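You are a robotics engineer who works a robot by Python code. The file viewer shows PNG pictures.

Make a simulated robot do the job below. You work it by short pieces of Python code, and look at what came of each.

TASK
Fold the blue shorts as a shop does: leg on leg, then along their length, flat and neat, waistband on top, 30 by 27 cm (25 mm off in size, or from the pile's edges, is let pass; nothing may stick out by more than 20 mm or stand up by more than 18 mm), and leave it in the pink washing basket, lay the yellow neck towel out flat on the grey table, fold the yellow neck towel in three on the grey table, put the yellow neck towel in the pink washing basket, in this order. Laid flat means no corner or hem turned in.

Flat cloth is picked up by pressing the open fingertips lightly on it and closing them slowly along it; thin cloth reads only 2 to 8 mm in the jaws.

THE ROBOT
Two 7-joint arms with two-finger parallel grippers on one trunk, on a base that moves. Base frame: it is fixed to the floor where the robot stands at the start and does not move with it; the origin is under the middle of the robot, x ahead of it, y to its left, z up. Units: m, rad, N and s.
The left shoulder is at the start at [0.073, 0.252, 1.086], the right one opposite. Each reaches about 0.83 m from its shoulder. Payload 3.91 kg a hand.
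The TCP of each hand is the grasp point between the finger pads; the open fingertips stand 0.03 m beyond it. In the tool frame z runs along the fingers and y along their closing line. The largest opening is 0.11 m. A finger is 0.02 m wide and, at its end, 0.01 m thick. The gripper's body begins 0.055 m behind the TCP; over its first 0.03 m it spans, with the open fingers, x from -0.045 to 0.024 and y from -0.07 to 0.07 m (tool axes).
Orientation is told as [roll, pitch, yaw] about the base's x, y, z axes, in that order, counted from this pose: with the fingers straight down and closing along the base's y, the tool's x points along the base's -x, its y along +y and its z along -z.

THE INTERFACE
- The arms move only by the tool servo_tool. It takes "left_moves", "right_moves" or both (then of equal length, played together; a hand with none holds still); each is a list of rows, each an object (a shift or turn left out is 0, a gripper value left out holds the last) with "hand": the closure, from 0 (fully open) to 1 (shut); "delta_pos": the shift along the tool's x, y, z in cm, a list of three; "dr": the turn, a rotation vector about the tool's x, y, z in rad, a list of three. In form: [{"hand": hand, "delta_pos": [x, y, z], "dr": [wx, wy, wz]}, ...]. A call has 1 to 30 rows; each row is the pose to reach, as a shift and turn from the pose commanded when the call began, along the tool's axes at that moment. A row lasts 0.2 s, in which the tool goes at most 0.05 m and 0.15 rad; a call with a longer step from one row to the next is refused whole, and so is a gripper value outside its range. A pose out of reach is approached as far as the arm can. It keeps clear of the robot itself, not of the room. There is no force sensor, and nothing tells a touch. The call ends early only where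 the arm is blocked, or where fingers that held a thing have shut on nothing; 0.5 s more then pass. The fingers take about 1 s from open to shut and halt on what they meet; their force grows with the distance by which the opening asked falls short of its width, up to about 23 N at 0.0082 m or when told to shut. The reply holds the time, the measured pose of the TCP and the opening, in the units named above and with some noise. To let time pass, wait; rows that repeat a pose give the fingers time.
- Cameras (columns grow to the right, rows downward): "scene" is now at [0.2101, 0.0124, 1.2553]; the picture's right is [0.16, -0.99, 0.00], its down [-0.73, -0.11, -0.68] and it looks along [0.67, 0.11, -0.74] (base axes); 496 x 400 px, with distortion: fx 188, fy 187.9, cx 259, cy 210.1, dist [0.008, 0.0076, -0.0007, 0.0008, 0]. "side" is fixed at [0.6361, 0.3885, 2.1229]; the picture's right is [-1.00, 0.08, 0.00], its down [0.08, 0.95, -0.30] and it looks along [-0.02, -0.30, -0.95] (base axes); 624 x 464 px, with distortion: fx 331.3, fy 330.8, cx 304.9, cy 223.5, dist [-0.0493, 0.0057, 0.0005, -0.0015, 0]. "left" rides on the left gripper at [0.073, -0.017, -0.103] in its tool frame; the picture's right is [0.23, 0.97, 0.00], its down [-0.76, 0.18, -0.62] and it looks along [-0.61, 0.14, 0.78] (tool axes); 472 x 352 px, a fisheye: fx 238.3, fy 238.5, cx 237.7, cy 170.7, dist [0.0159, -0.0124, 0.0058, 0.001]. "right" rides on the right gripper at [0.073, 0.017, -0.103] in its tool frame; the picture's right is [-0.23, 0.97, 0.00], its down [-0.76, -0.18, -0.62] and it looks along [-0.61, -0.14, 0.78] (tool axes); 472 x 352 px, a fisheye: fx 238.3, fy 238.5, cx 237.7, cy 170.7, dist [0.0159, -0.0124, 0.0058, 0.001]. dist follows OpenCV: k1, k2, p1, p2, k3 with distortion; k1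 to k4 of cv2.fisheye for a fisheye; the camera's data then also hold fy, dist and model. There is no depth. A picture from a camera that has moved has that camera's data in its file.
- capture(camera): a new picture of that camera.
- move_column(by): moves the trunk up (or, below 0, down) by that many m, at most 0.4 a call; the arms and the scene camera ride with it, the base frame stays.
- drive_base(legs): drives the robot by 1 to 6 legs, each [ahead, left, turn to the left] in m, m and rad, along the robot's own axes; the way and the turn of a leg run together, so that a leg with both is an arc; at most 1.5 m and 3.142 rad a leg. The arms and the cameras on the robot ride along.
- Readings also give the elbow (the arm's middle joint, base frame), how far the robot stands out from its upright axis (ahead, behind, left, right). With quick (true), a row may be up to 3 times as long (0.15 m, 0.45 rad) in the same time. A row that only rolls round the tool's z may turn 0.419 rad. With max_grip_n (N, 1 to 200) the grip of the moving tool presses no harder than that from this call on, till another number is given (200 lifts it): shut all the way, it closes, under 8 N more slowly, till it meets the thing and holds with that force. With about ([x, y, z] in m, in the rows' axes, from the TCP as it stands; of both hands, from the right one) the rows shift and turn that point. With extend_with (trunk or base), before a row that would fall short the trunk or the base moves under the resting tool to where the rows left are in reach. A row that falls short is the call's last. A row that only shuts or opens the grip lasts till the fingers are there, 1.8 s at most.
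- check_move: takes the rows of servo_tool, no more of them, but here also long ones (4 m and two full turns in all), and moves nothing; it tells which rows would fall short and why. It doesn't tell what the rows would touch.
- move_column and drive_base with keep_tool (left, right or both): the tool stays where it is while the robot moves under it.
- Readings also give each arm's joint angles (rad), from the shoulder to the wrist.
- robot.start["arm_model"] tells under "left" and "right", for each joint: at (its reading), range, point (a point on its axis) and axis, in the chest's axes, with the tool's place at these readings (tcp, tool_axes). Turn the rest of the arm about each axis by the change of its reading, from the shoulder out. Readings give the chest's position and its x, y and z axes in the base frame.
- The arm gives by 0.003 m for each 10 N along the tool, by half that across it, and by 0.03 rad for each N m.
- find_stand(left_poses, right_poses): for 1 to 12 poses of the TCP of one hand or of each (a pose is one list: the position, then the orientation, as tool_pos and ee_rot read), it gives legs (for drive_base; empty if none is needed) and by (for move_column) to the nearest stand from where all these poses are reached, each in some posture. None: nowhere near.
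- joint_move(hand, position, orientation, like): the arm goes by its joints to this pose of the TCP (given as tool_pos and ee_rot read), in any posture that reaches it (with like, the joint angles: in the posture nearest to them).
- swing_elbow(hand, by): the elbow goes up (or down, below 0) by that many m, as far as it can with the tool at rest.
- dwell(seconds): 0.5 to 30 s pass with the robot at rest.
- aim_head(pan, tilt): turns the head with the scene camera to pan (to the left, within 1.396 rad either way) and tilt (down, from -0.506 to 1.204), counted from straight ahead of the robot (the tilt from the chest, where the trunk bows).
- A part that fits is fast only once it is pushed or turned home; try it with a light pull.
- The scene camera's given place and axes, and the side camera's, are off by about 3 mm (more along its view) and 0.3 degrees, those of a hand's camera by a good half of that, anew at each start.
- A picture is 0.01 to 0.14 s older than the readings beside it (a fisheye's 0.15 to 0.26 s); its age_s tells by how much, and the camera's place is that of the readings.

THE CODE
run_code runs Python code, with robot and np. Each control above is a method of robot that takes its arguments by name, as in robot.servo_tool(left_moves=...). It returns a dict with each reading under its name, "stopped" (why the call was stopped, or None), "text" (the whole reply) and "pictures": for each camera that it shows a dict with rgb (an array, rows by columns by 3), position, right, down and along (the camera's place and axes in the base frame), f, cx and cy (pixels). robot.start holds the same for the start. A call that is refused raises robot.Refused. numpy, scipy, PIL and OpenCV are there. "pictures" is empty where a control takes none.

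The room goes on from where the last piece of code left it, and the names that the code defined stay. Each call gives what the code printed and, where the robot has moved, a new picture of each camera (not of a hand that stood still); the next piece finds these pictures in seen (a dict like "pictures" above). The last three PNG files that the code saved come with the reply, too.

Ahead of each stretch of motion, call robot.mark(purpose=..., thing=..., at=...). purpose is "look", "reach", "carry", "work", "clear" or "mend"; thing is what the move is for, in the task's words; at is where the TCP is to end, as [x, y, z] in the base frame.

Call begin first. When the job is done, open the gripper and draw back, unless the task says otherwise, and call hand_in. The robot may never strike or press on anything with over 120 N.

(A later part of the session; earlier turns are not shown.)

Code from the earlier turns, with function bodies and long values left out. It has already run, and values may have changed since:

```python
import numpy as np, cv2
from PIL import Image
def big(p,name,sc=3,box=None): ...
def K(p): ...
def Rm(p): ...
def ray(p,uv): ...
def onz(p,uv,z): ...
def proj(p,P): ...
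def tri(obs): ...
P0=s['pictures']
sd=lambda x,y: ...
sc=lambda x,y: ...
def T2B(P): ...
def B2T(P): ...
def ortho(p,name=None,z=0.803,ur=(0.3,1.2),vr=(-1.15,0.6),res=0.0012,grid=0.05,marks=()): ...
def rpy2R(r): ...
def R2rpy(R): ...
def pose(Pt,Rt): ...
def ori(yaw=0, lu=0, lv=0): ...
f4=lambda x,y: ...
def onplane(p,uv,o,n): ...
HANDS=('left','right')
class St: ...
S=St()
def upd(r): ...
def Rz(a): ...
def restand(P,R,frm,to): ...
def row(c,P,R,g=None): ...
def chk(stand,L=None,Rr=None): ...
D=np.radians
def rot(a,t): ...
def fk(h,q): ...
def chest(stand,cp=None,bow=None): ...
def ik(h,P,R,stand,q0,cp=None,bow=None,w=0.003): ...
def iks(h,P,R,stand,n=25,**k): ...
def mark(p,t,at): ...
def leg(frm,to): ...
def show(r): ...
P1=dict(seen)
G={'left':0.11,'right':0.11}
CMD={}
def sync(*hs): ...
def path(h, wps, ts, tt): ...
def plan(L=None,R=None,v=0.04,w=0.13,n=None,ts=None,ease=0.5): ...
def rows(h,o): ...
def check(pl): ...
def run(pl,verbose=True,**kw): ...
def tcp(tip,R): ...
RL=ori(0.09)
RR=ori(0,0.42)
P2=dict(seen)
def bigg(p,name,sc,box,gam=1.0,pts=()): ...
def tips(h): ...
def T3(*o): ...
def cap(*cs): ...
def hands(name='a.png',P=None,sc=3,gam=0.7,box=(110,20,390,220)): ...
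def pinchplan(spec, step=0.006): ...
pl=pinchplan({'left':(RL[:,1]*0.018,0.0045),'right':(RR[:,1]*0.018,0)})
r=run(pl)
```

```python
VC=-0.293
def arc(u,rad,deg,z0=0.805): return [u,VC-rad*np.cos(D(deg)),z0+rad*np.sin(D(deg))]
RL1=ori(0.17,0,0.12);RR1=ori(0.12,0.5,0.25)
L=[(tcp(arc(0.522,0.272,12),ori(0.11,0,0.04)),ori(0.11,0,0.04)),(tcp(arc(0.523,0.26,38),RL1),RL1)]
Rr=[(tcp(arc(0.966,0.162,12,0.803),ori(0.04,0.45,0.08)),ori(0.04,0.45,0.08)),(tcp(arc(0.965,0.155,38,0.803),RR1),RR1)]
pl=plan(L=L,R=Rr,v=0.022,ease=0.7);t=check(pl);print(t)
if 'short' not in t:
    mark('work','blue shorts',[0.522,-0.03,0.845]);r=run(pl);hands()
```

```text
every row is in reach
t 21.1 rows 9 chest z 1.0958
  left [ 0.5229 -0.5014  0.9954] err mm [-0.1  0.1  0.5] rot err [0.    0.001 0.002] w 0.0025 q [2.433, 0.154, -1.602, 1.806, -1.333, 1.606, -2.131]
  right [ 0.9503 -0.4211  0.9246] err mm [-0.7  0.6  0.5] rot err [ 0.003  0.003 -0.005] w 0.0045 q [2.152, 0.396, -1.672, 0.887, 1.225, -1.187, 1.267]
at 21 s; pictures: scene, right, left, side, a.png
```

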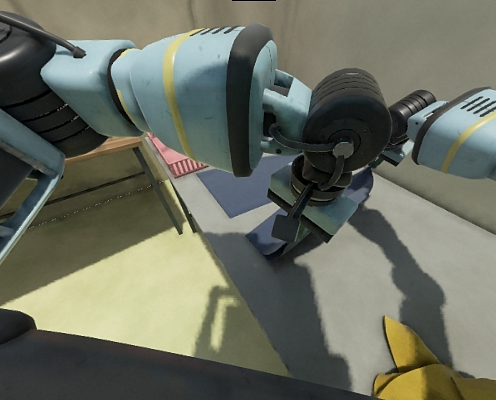

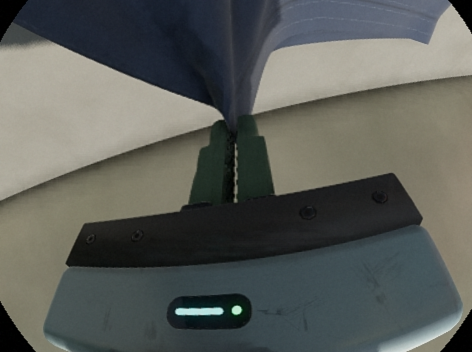

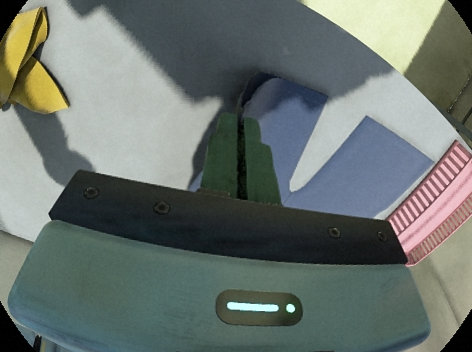

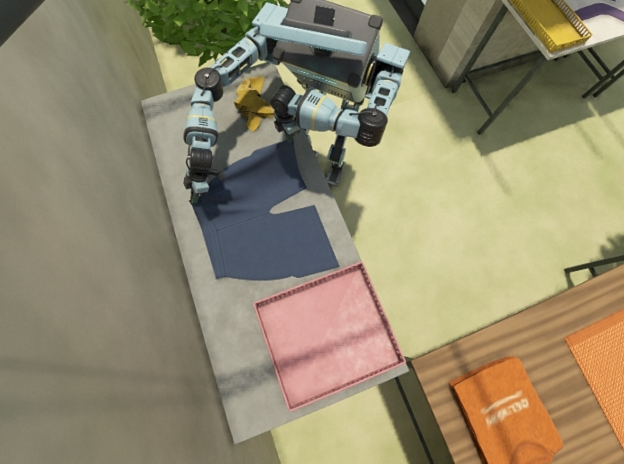

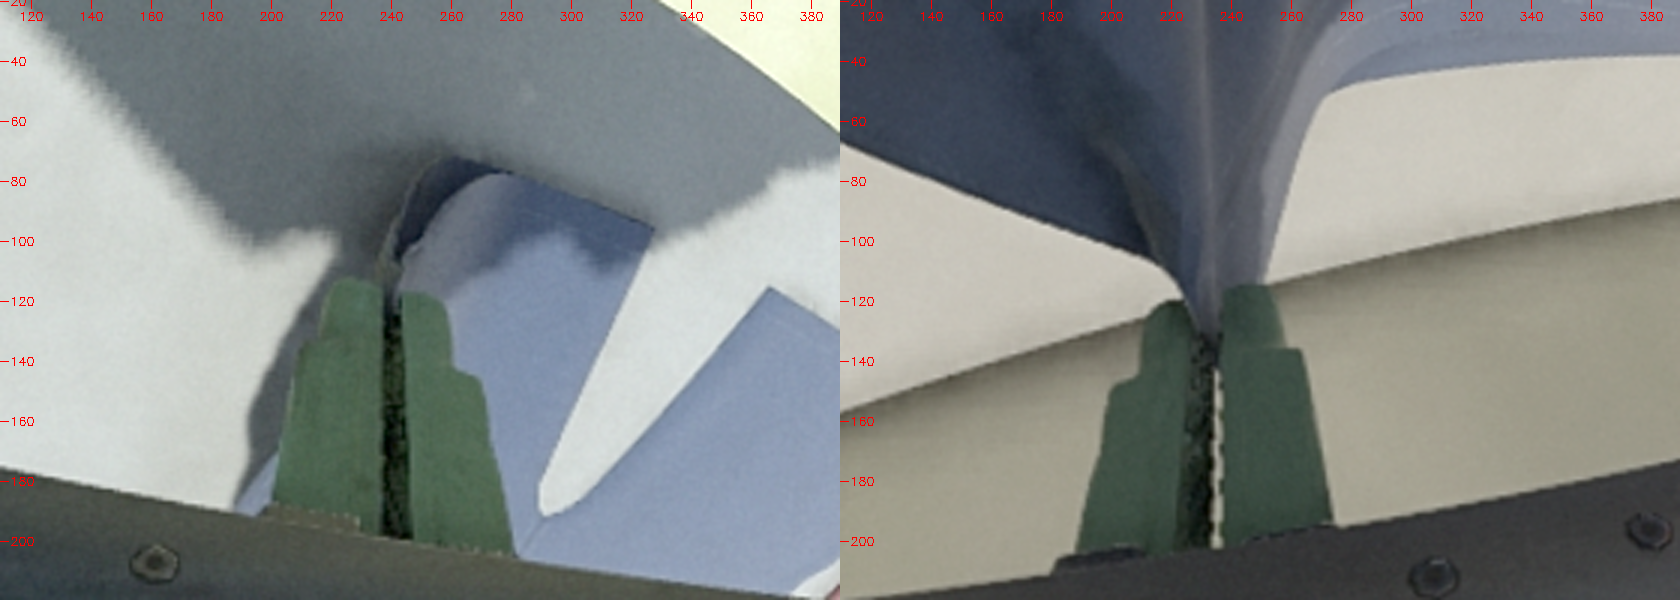

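```python
def tip(h,c=None):
    P,R=(c or S.__dict__[h]);return P+0.03*R[:,2]
a0,b0=tip('left'),tip('right')
a1=np.array([0.523,-0.088,0]);b1=np.array([0.965,-0.171,0])
dth=np.arctan2(*(b1-a1)[[1,0]])-np.arctan2(*(b0-a0)[[1,0]])
m0=(a0+b0)/2;m1=(a1+b1)/2
nb=Rz(dth)@(np.r_[S.base[:2],0]-[m0[0],m0[1],0])+m1
to=np.array([nb[0],nb[1],S.base[2]+dth]);print(to,leg(S.base,to))
def drive(to,**kw):
    r=robot.drive_base(legs=[leg(S.base,to)],**kw);show(r);sync();print([l for l in r['text'].split('\n') if ':' not in l or 'short' in l or 'bump' in l]);return r
r=drive(to);print(tip('left'),tip('right'))
PP=cap();hands(P=PP,box=(60,0,440,220),sc=2);ortho(PP['side'],'b.png',ur=(0.38,1.1),vr=(-0.7,0.2),res=0.001);
```

```text
[ 0.13951614 -0.24202145  0.42806778] [0.24489418584523975, 0.4901906466517652, -0.37193222303807416]
t 26.6 stopped None base [ 0.1344 -0.2411  0.421 ] chest [0.2376, -0.1539, 1.096]
  left [ 0.5188 -0.0845  0.9948] rpy [ 0.119 -0.019 -0.206] w 0.0025 q [2.433, 0.154, -1.602, 1.806, -1.333, 1.606, -2.129]
  right [ 0.9457 -0.1681  0.9243] rpy [ 0.189 -0.511 -0.311] w 0.0045 q [2.152, 0.398, -1.674, 0.89, 1.225, -1.187, 1.267]
[]
[ 0.52011377 -0.0811695   0.96501754] [ 0.96113347 -0.16710084  0.8985983 ]
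at 27 s; pictures: scene, right, left, side, a.png, b.png
```

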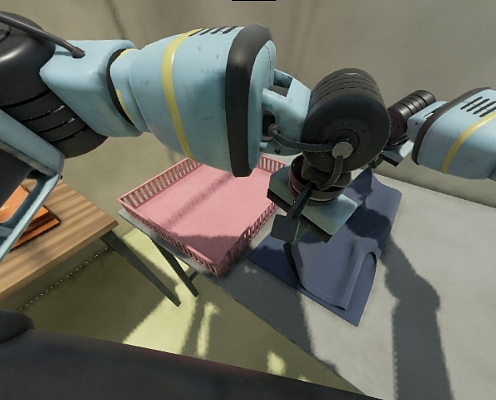

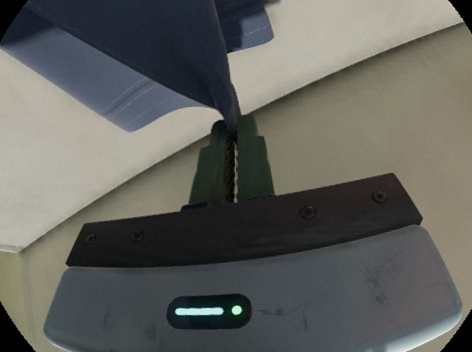

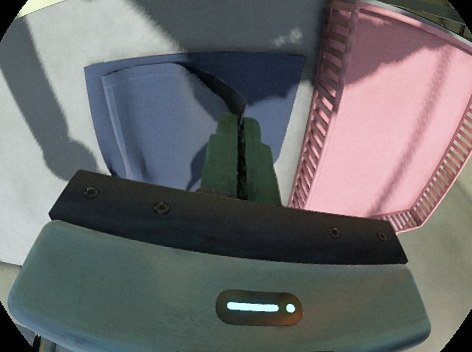

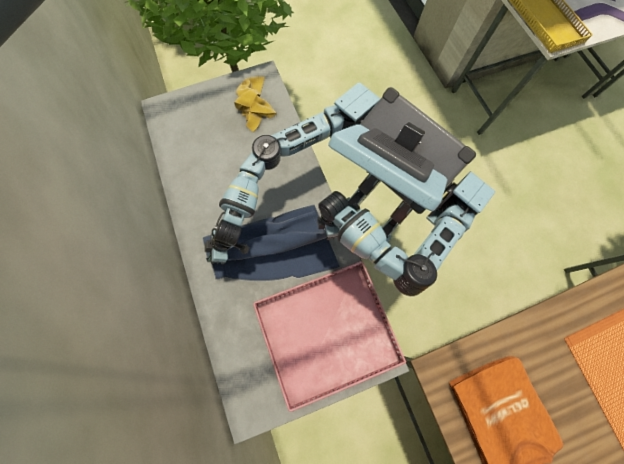

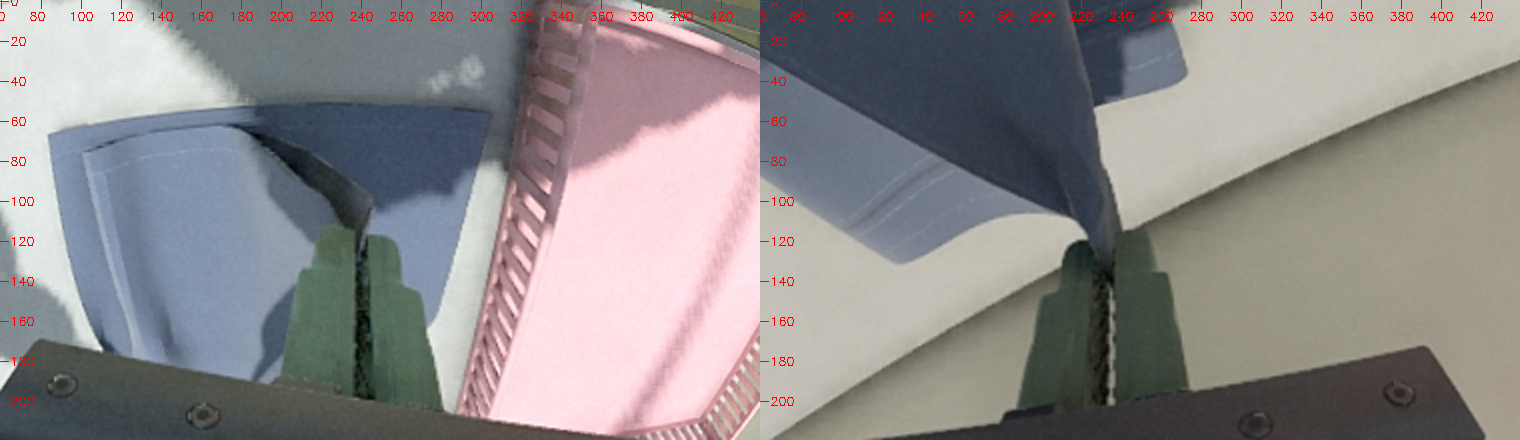

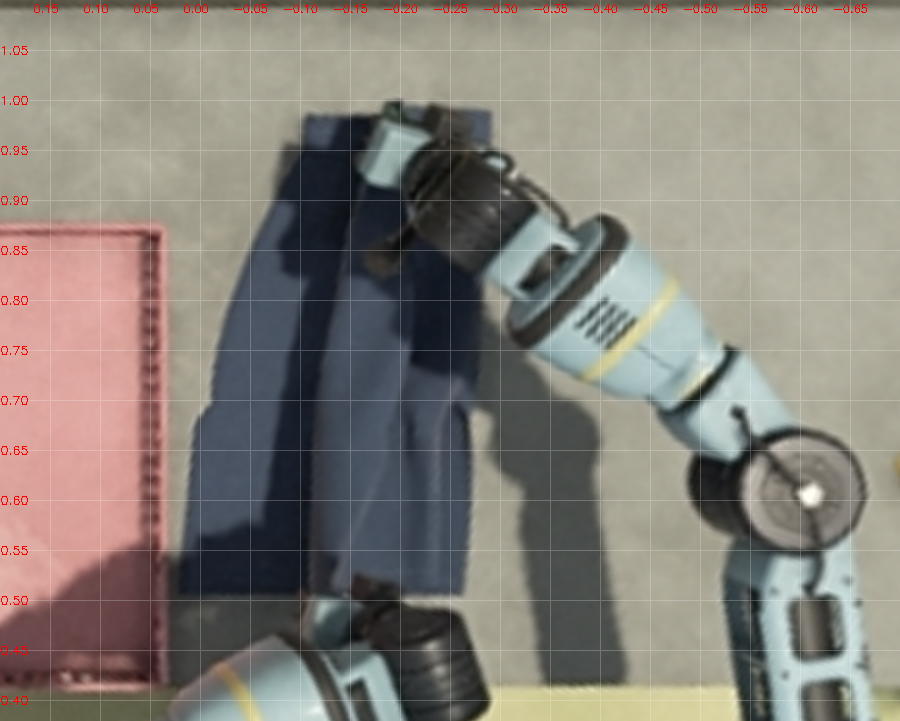

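```python
P3=PP
bigg(PP['left'],'a.png',7,(70,35,270,195),0.7)
bigg(PP['scene'],'b.png',7,(240,160,420,335),0.7)
ortho(PP['left'],'c.png',z=0.807,ur=(0.45,0.8),vr=(-0.35,0.08),res=0.0005,grid=0.025);
```

```text
at 27 s; pictures: a.png, b.png, c.png
```

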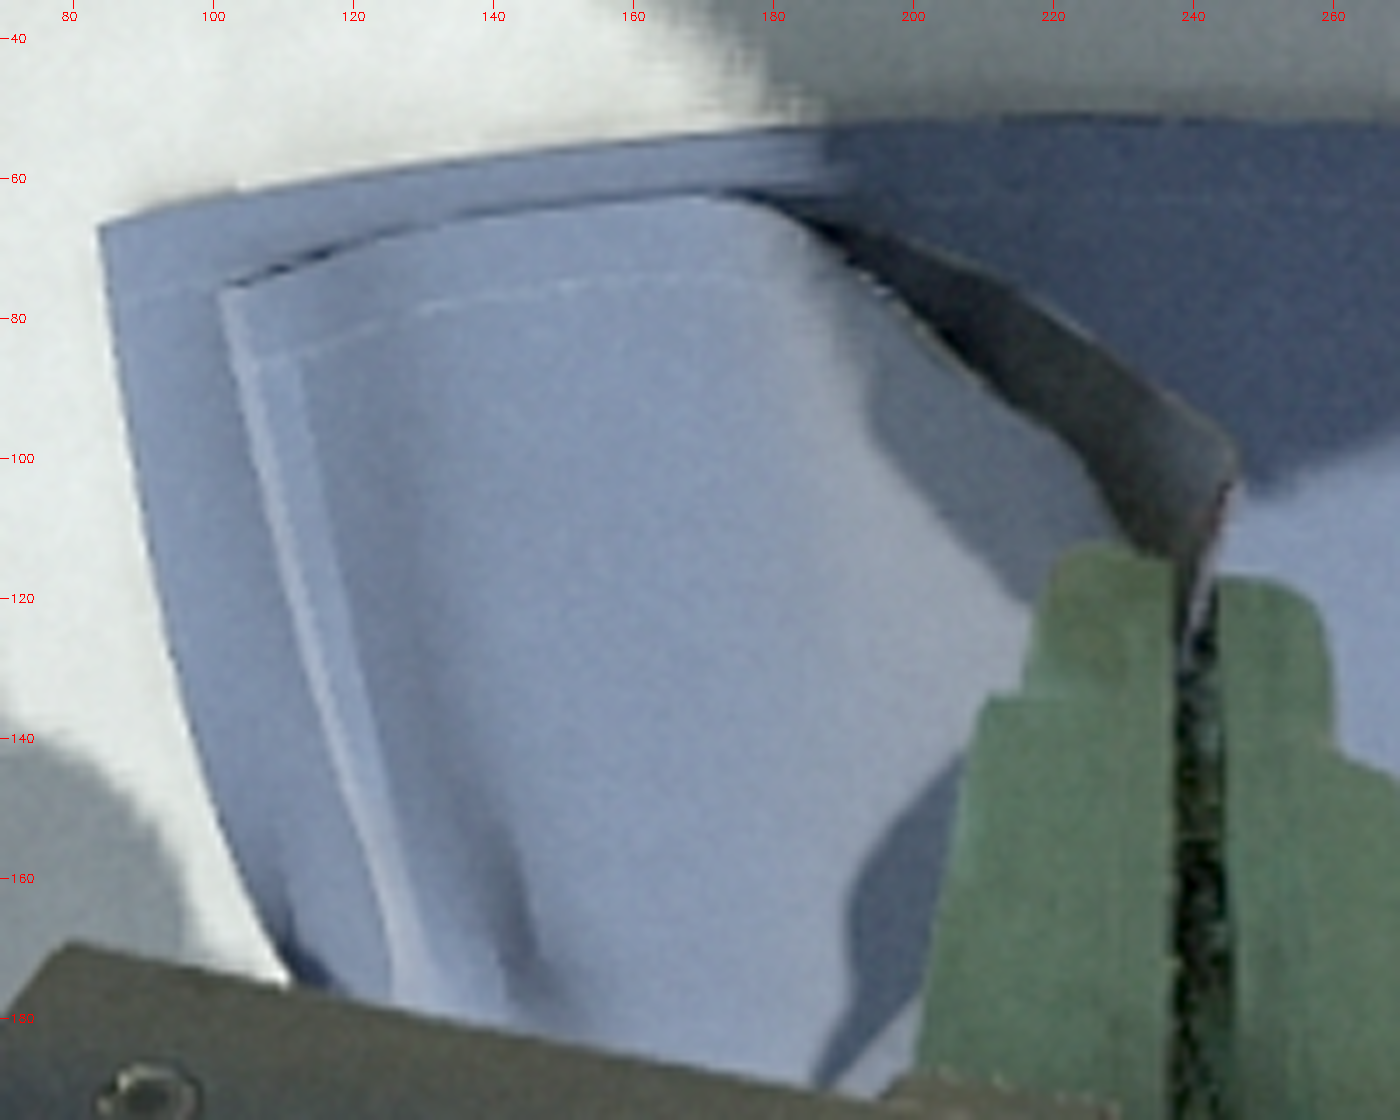

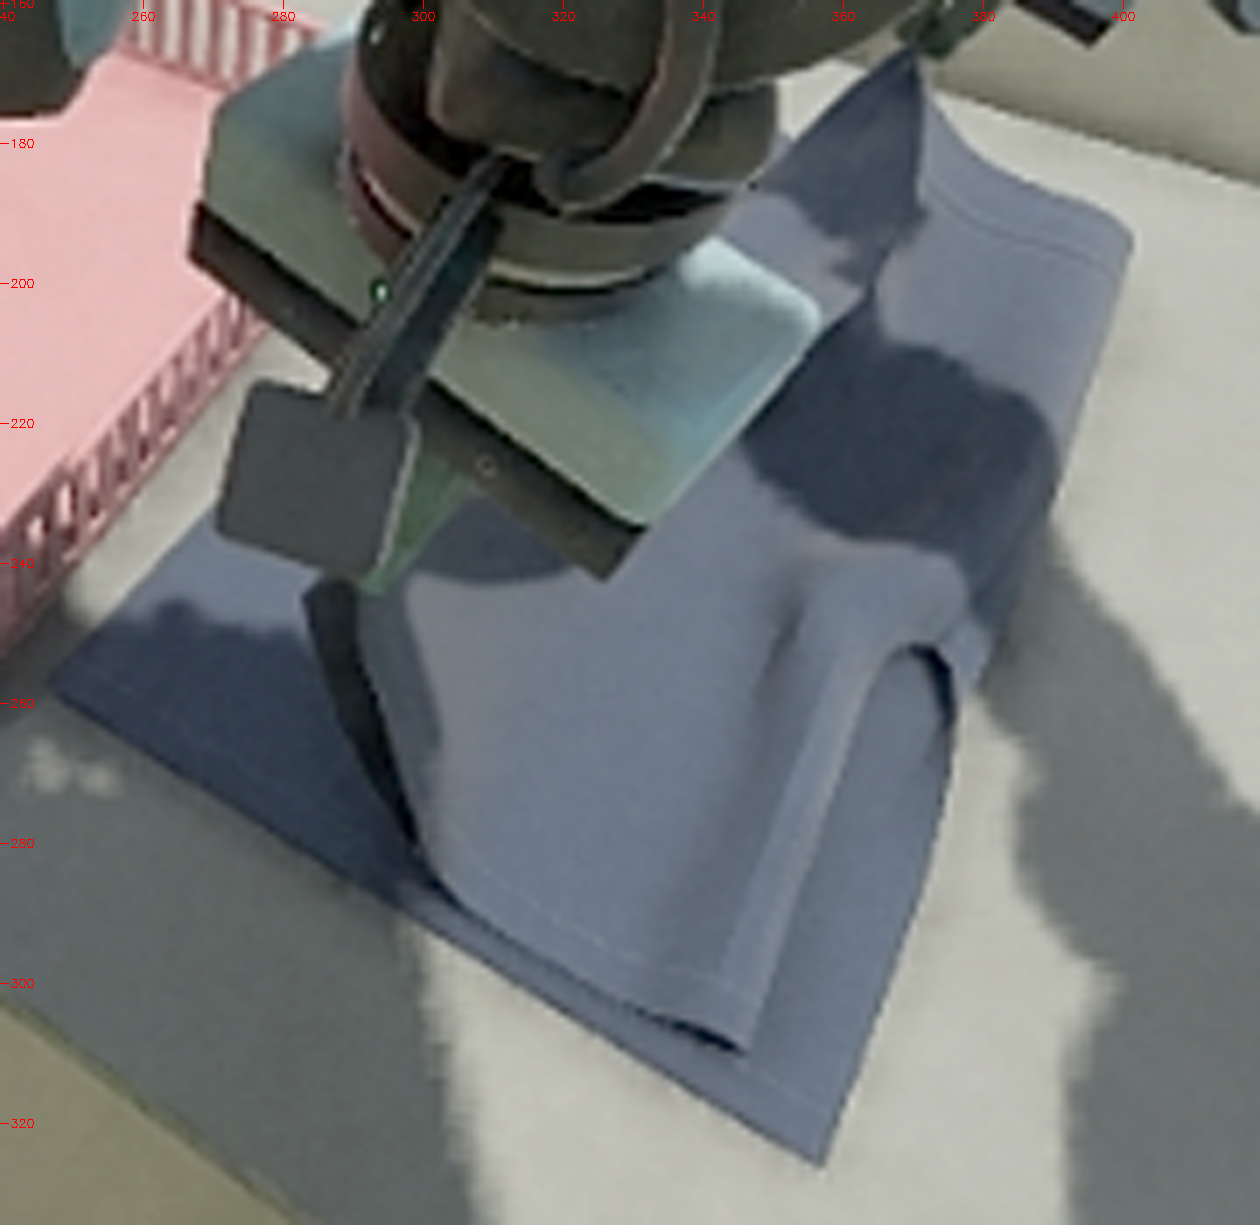

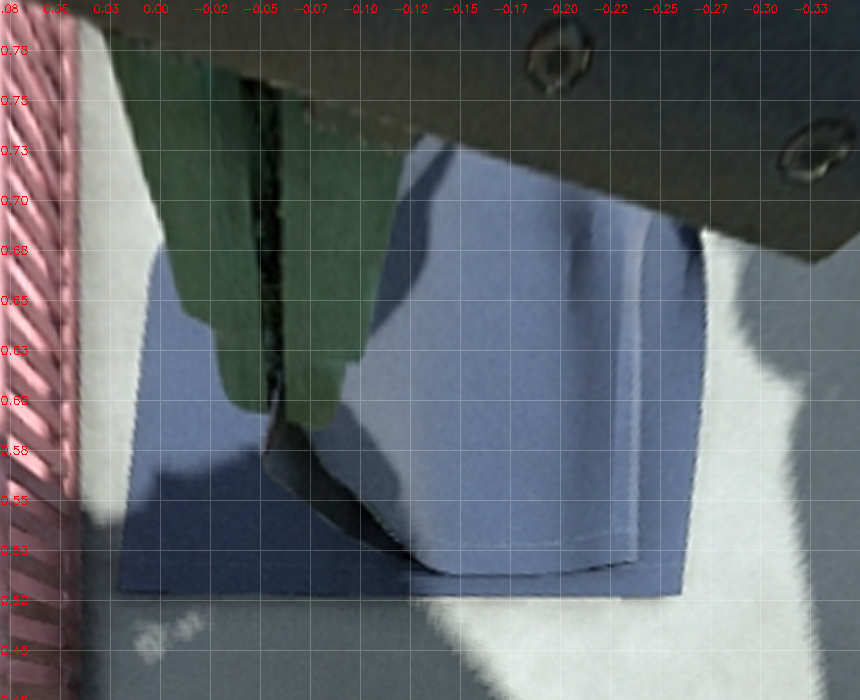

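```python
RLa=ori(-0.12,0,-0.3);RRa=ori(-0.12,0.5,0.0)
L=[(tcp([0.517,-0.218,1.04],RLa),RLa)];Rr=[(tcp([0.960,-0.228,0.935],RRa),RRa)]
pl=plan(L=L,R=Rr,v=0.025,w=0.08,ease=1);t=check(pl);print(t)
if 'short' not in t:
    mark('mend','blue shorts',L[0][0]);r=run(pl)
    PP=cap();bigg(PP['scene'],'b.png',6,(240,130,440,345),0.7);ortho(PP['left'],'c.png',z=0.807,ur=(0.45,0.8),vr=(-0.35,0.08),res=0.0005,grid=0.025)
```

```text
every row is in reach
t 28.6 rows 7 chest z 1.0957
  left [ 0.5167 -0.2094  1.0684] err mm [-0.3 -0.3 -0.3] rot err [-0.004 -0.    -0.002] w 0.0025 q [2.407, 0.0, -1.375, 1.628, -1.164, 1.45, -2.0]
  right [ 0.9448 -0.2284  0.9616] err mm [-0.8 -0.4  0.3] rot err [ 0.001  0.002 -0.001] w 0.0045 q [2.218, 0.543, -1.651, 1.007, 1.267, -1.293, 1.058]
at 29 s; pictures: scene, right, left, side, b.png, c.png
```

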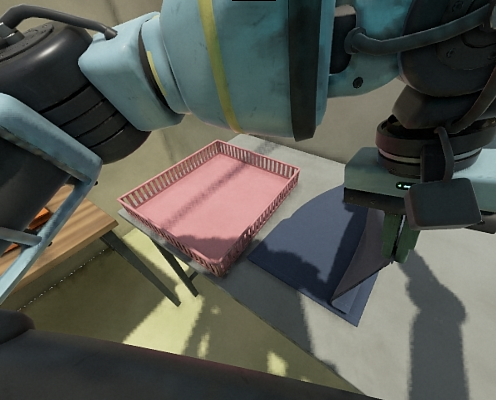

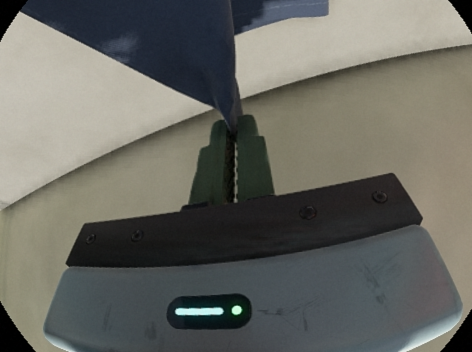

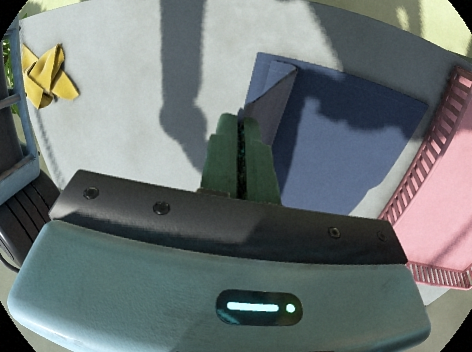

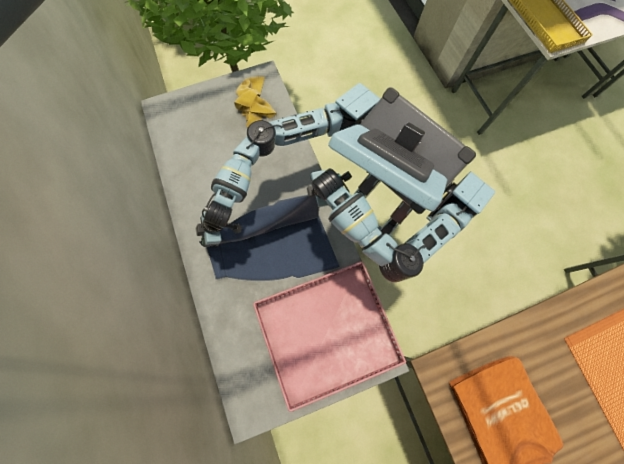

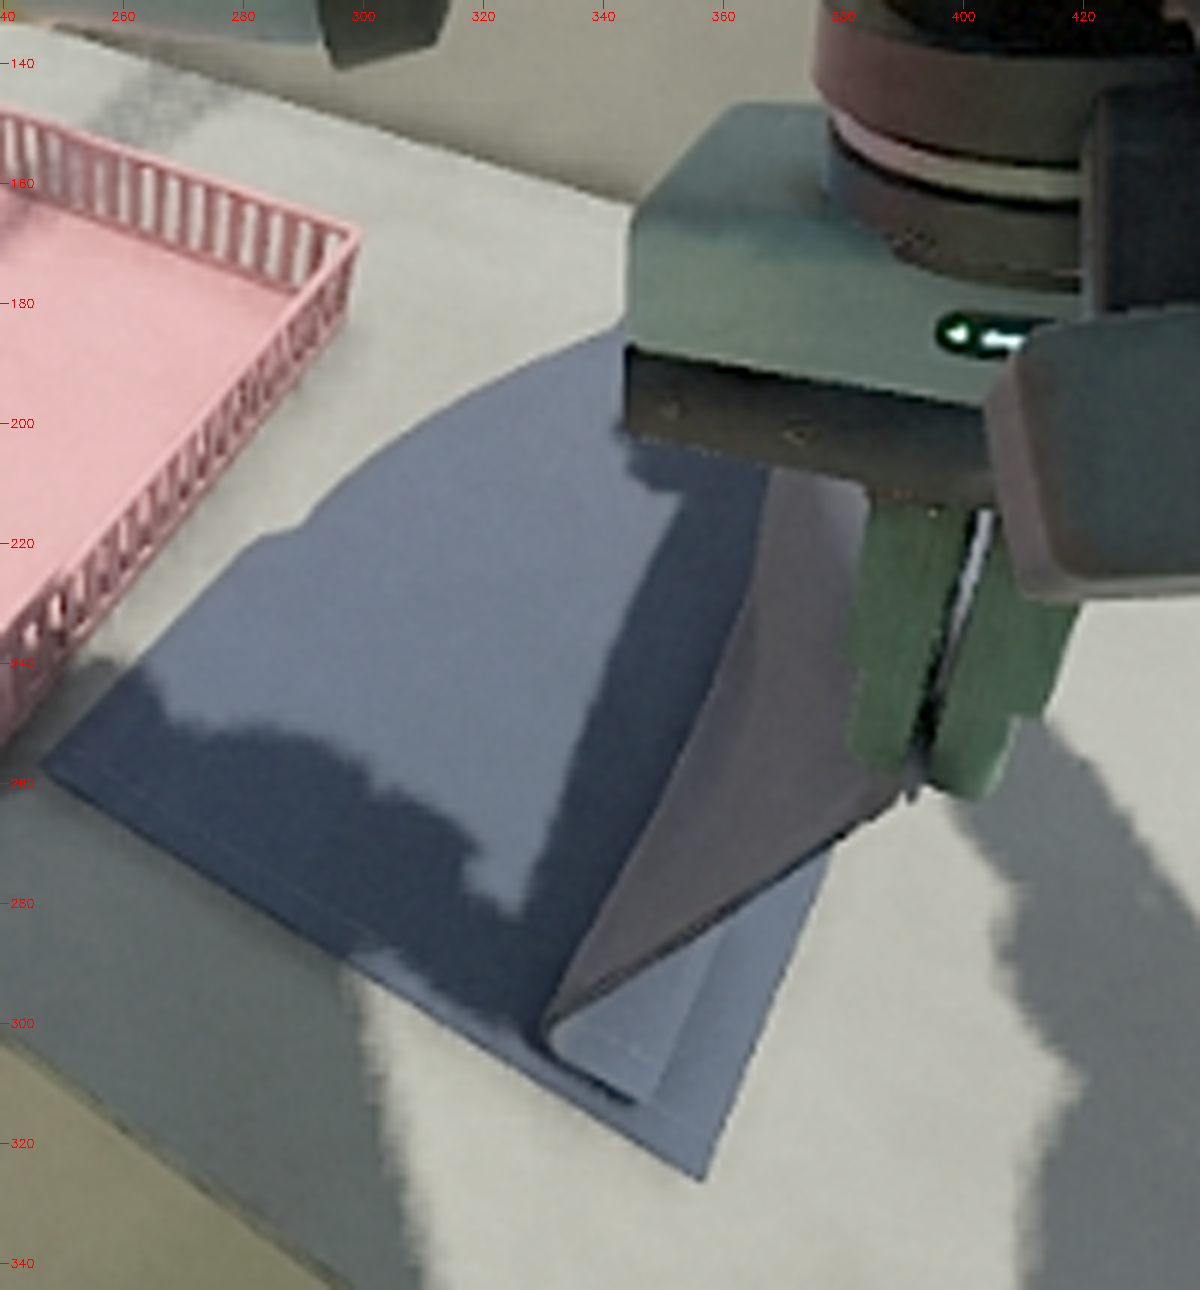

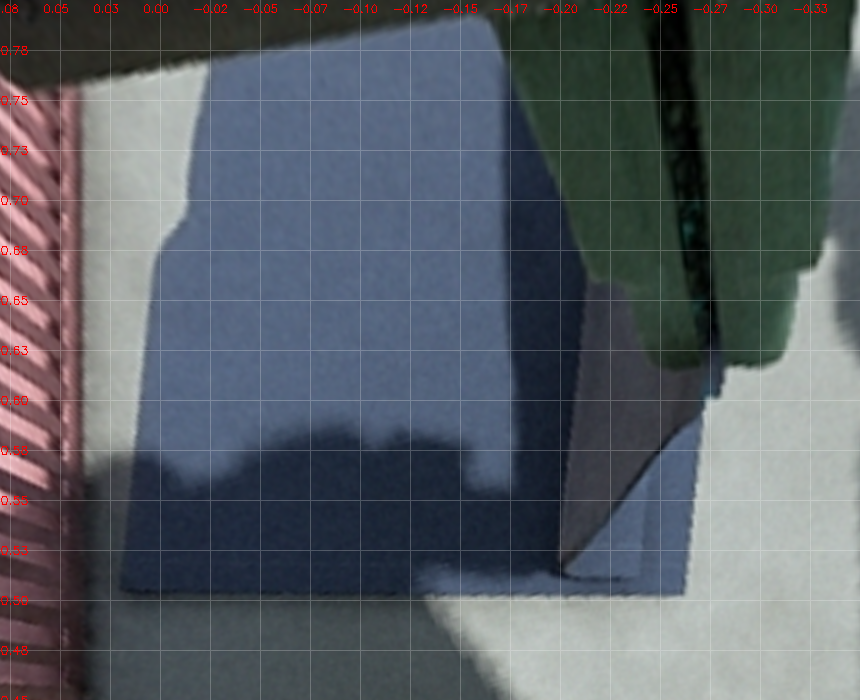

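```python
L=[(tcp([0.514,-0.246,1.067],RLa),RLa)];Rr=[(tcp([0.958,-0.255,0.948],RRa),RRa)]
pl=plan(L=L,R=Rr,n=4,ease=1);t=check(pl);print(t)
if 'short' not in t:
    r=run(pl)
    PP=cap();bigg(PP['scene'],'b.png',6,(240,130,440,345),0.7);ortho(PP['left'],'c.png',z=0.807,ur=(0.45,0.8),vr=(-0.35,0.08),res=0.0005,grid=0.025)
```

```text
every row is in reach
t 30.4 rows 4 chest z 1.0957
  left [ 0.5138 -0.2374  1.0953] err mm [-0.2 -0.3 -0.4] rot err [-0.002 -0.001 -0.002] w 0.0025 q [2.457, -0.084, -1.337, 1.539, -1.134, 1.482, -1.983]
  right [ 0.9438 -0.2546  0.974 ] err mm [ 0.1  0.4 -0.3] rot err [-0.001  0.002 -0.002] w 0.0045 q [2.238, 0.616, -1.635, 1.072, 1.269, -1.316, 1.04]
at 33 s; pictures: scene, right, left, side, b.png, c.png
```

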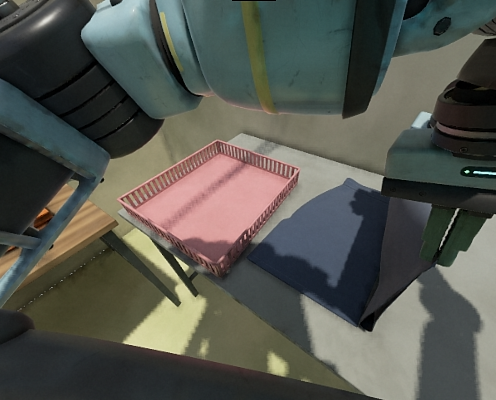

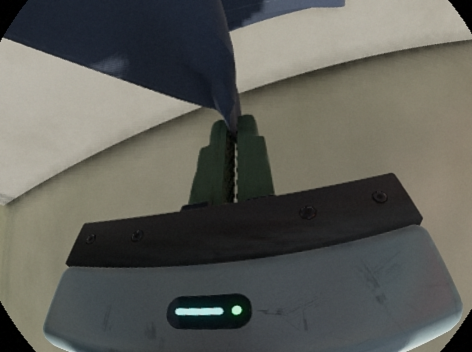

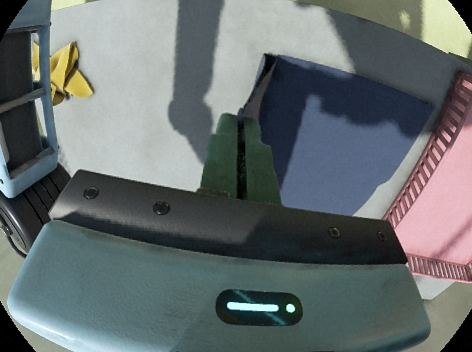

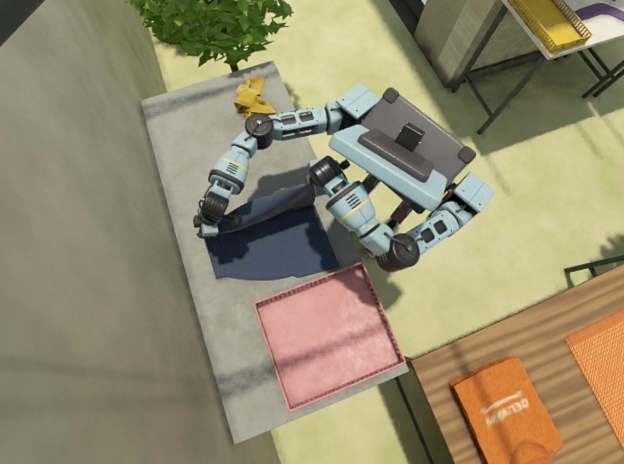

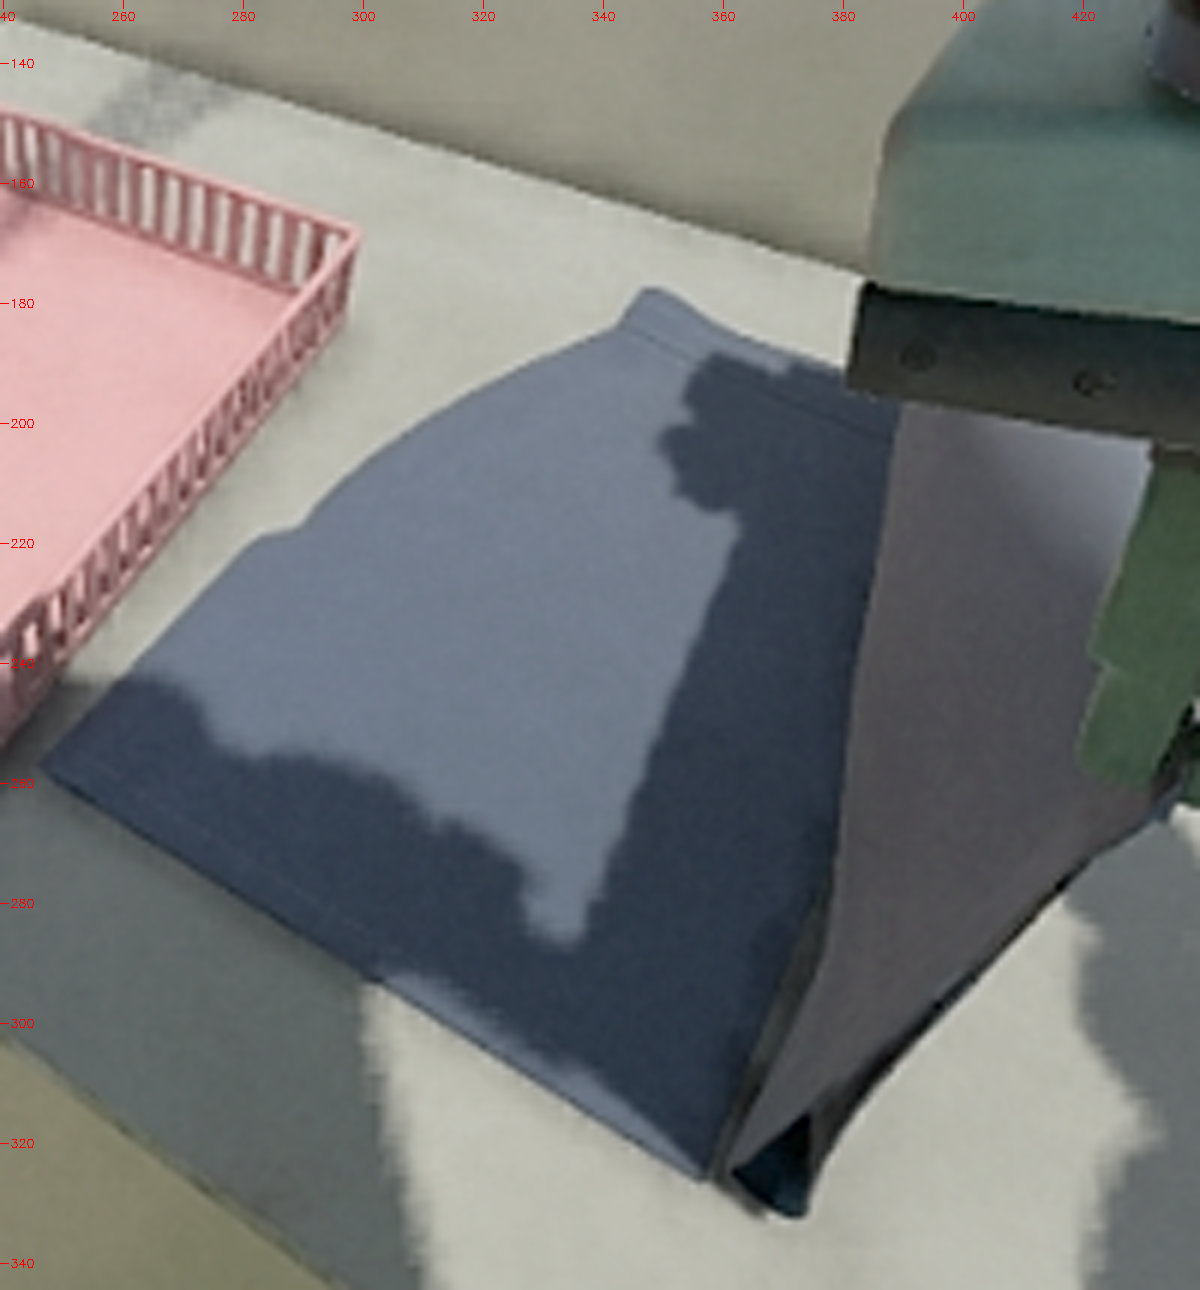

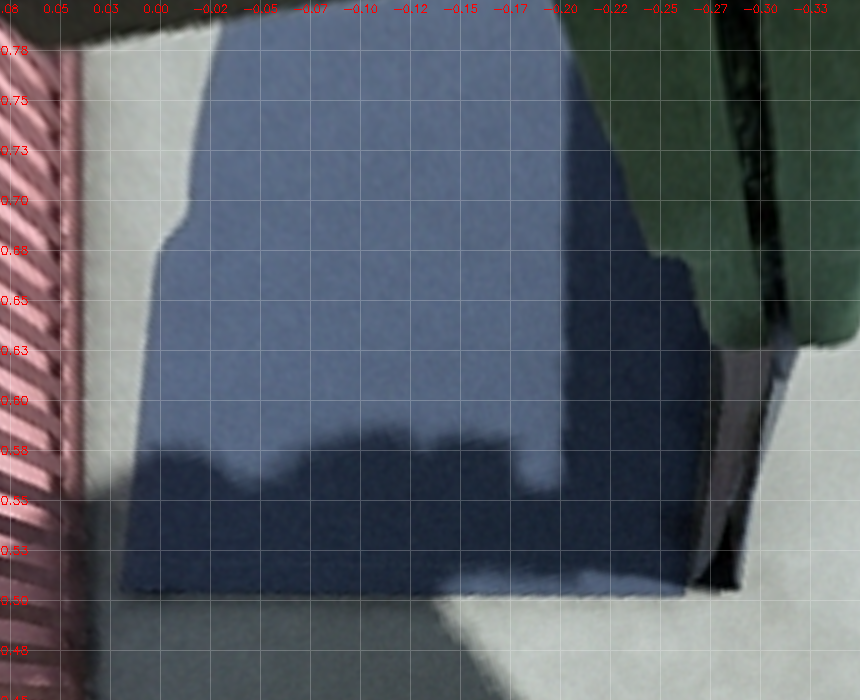

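```python
RLb=ori(-0.1,0,-0.3);RRb=ori(-0.05,0.5,-0.12)
L=[(tcp([0.514,-0.190,1.035],RLa),RLa),(tcp([0.515,-0.104,0.963],RLb),RLb)];Rr=[(tcp([0.958,-0.222,0.928],RRa),RRa),(tcp([0.959,-0.18,0.89],RRb),RRb)]
pl=plan(L=L,R=Rr,v=0.022,ease=0.8);t=check(pl);print(t)
def look3(box=(230,140,440,345)):
    global PP
    PP=cap();bigg(PP['scene'],'b.png',5,box,0.7);ortho(PP['left'],'c.png',z=0.807,ur=(0.45,0.8),vr=(-0.35,0.08),res=0.0005,grid=0.025);hands(P=PP,box=(60,0,440,220),sc=2)
if 'short' not in t:
    mark('work','blue shorts',[0.515,0.0,0.845]);r=run(pl);look3()
```

```text
every row is in reach
t 35.1 rows 9 chest z 1.0957
  left [ 0.515  -0.0949  0.9913] err mm [-0.   0.3 -0.4] rot err [-0.001  0.002 -0.004] w 0.0025 q [2.251, 0.319, -1.463, 1.857, -1.265, 1.407, -2.119]
  right [ 0.9446 -0.177   0.9156] err mm [-0.1 -0.2 -0.6] rot err [ 0.001  0.001 -0.003] w 0.0045 q [2.15, 0.312, -1.709, 0.756, 1.225, -1.288, 0.993]
at 35 s; pictures: scene, right, left, side, b.png, c.png, a.png
```

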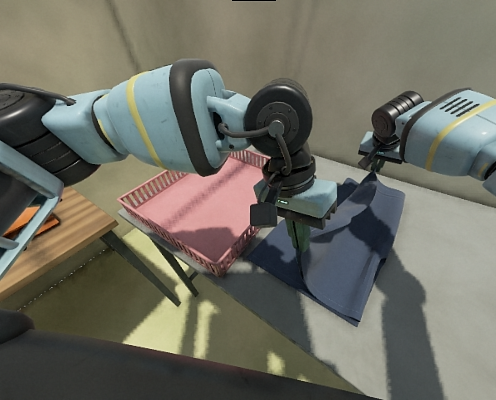

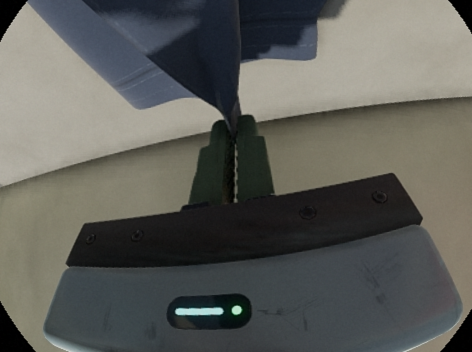

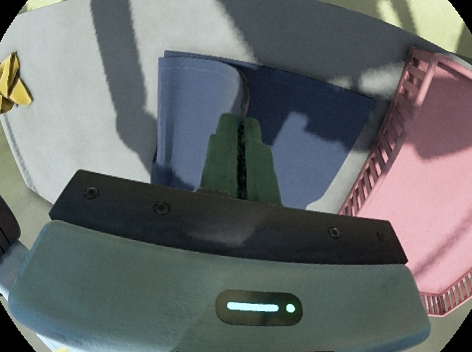

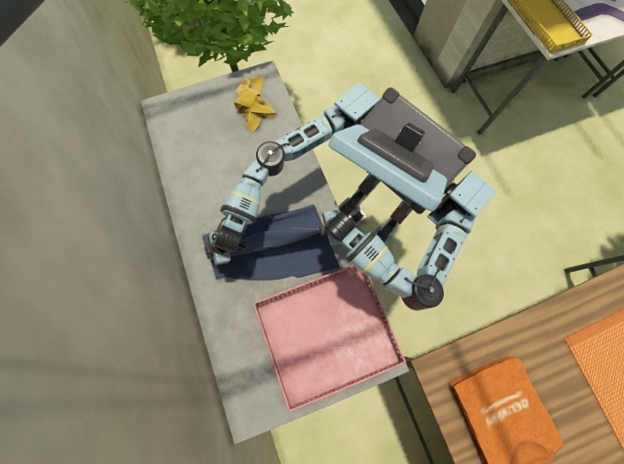

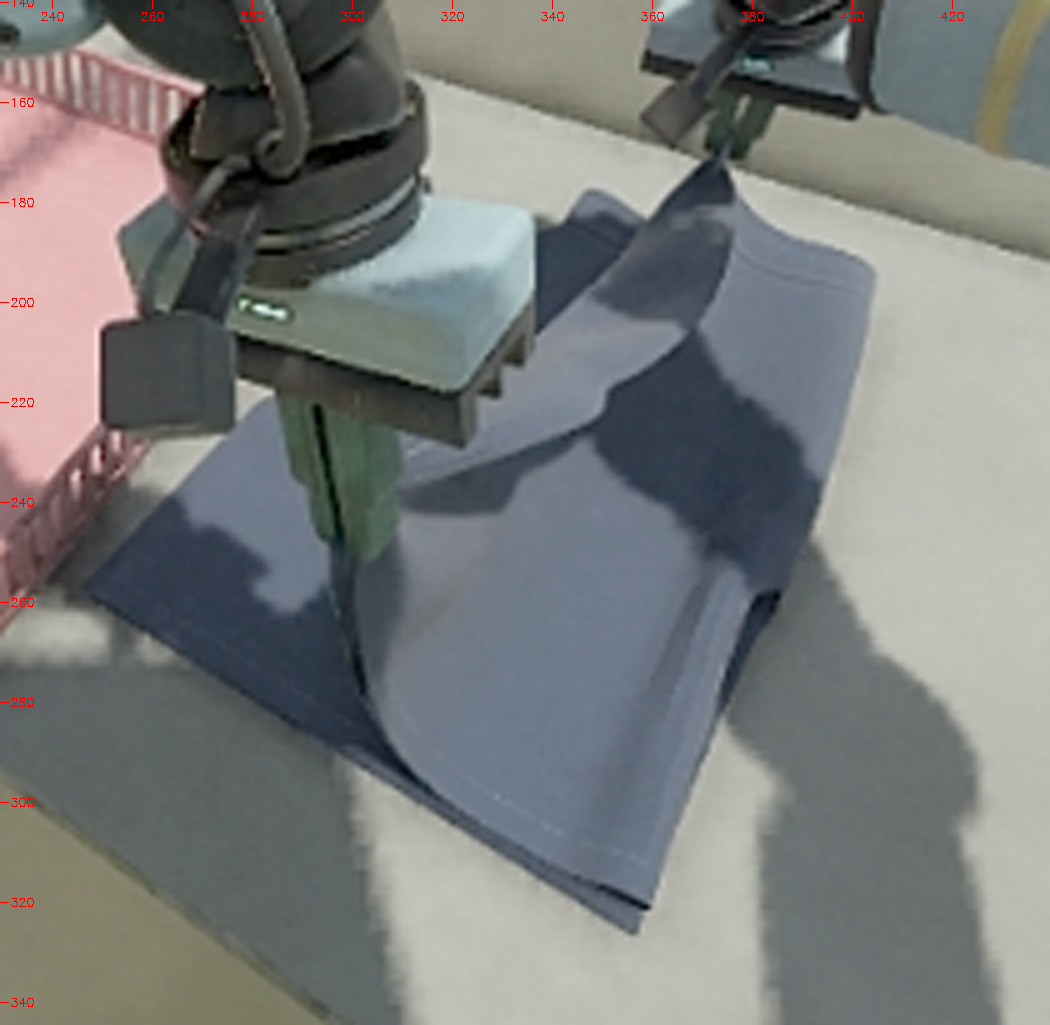

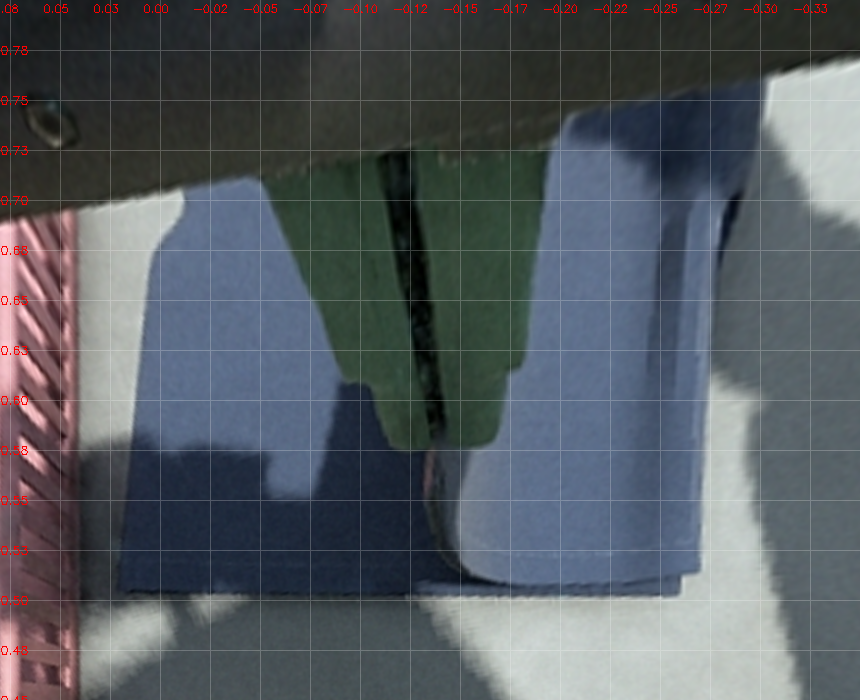

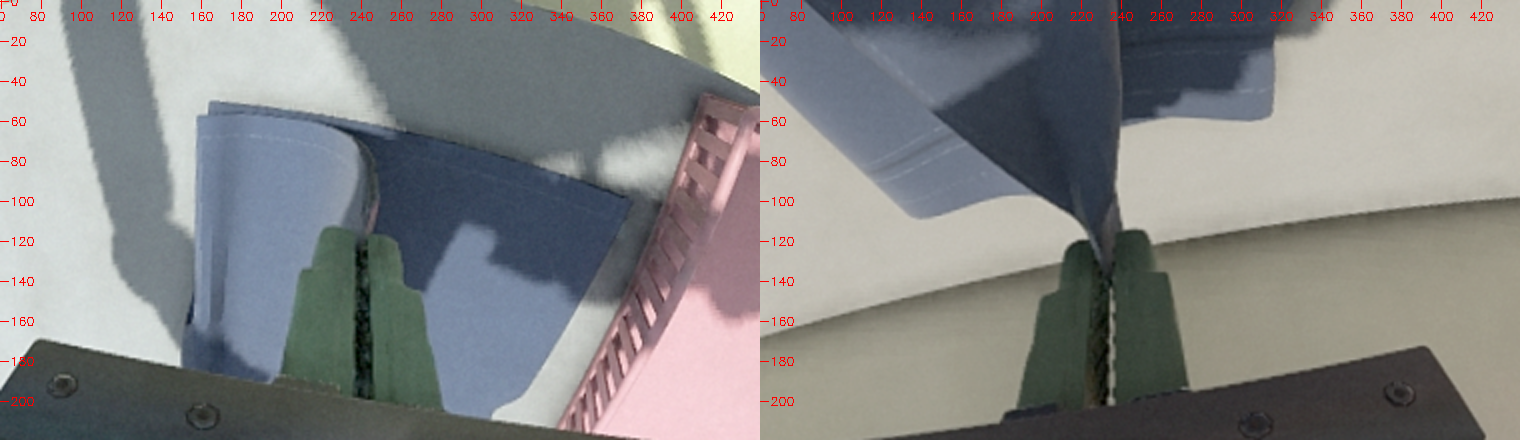

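```python
RLc=ori(-0.09,0,-0.55);RRc=ori(0.0,0.62,-0.35)
L=[(tcp([0.514,-0.028,0.862],RLc),RLc)];Rr=[(tcp([0.959,-0.152,0.843],RRc),RRc)]
pl=plan(L=L,R=Rr,v=0.022,ease=0.8);t=check(pl);print(t)
if 'short' not in t:
    r=run(pl);look3()
```

```text
every row is in reach
t 37.3 rows 7 chest z 1.0963
  left [ 0.5146 -0.0122  0.8877] err mm [0.6 0.1 0.1] rot err [ 0.002  0.001 -0.   ] w 0.0025 q [1.951, 0.623, -1.487, 1.89, -1.307, 1.204, -2.463]
  right [ 0.9421 -0.1443  0.8668] err mm [-0.2 -0.8  0.4] rot err [-0.001 -0.001 -0.002] w 0.0045 q [2.04, 0.037, -1.808, 0.407, 1.087, -1.255, 0.953]
at 38 s; pictures: scene, right, left, side, b.png, c.png, a.png
```

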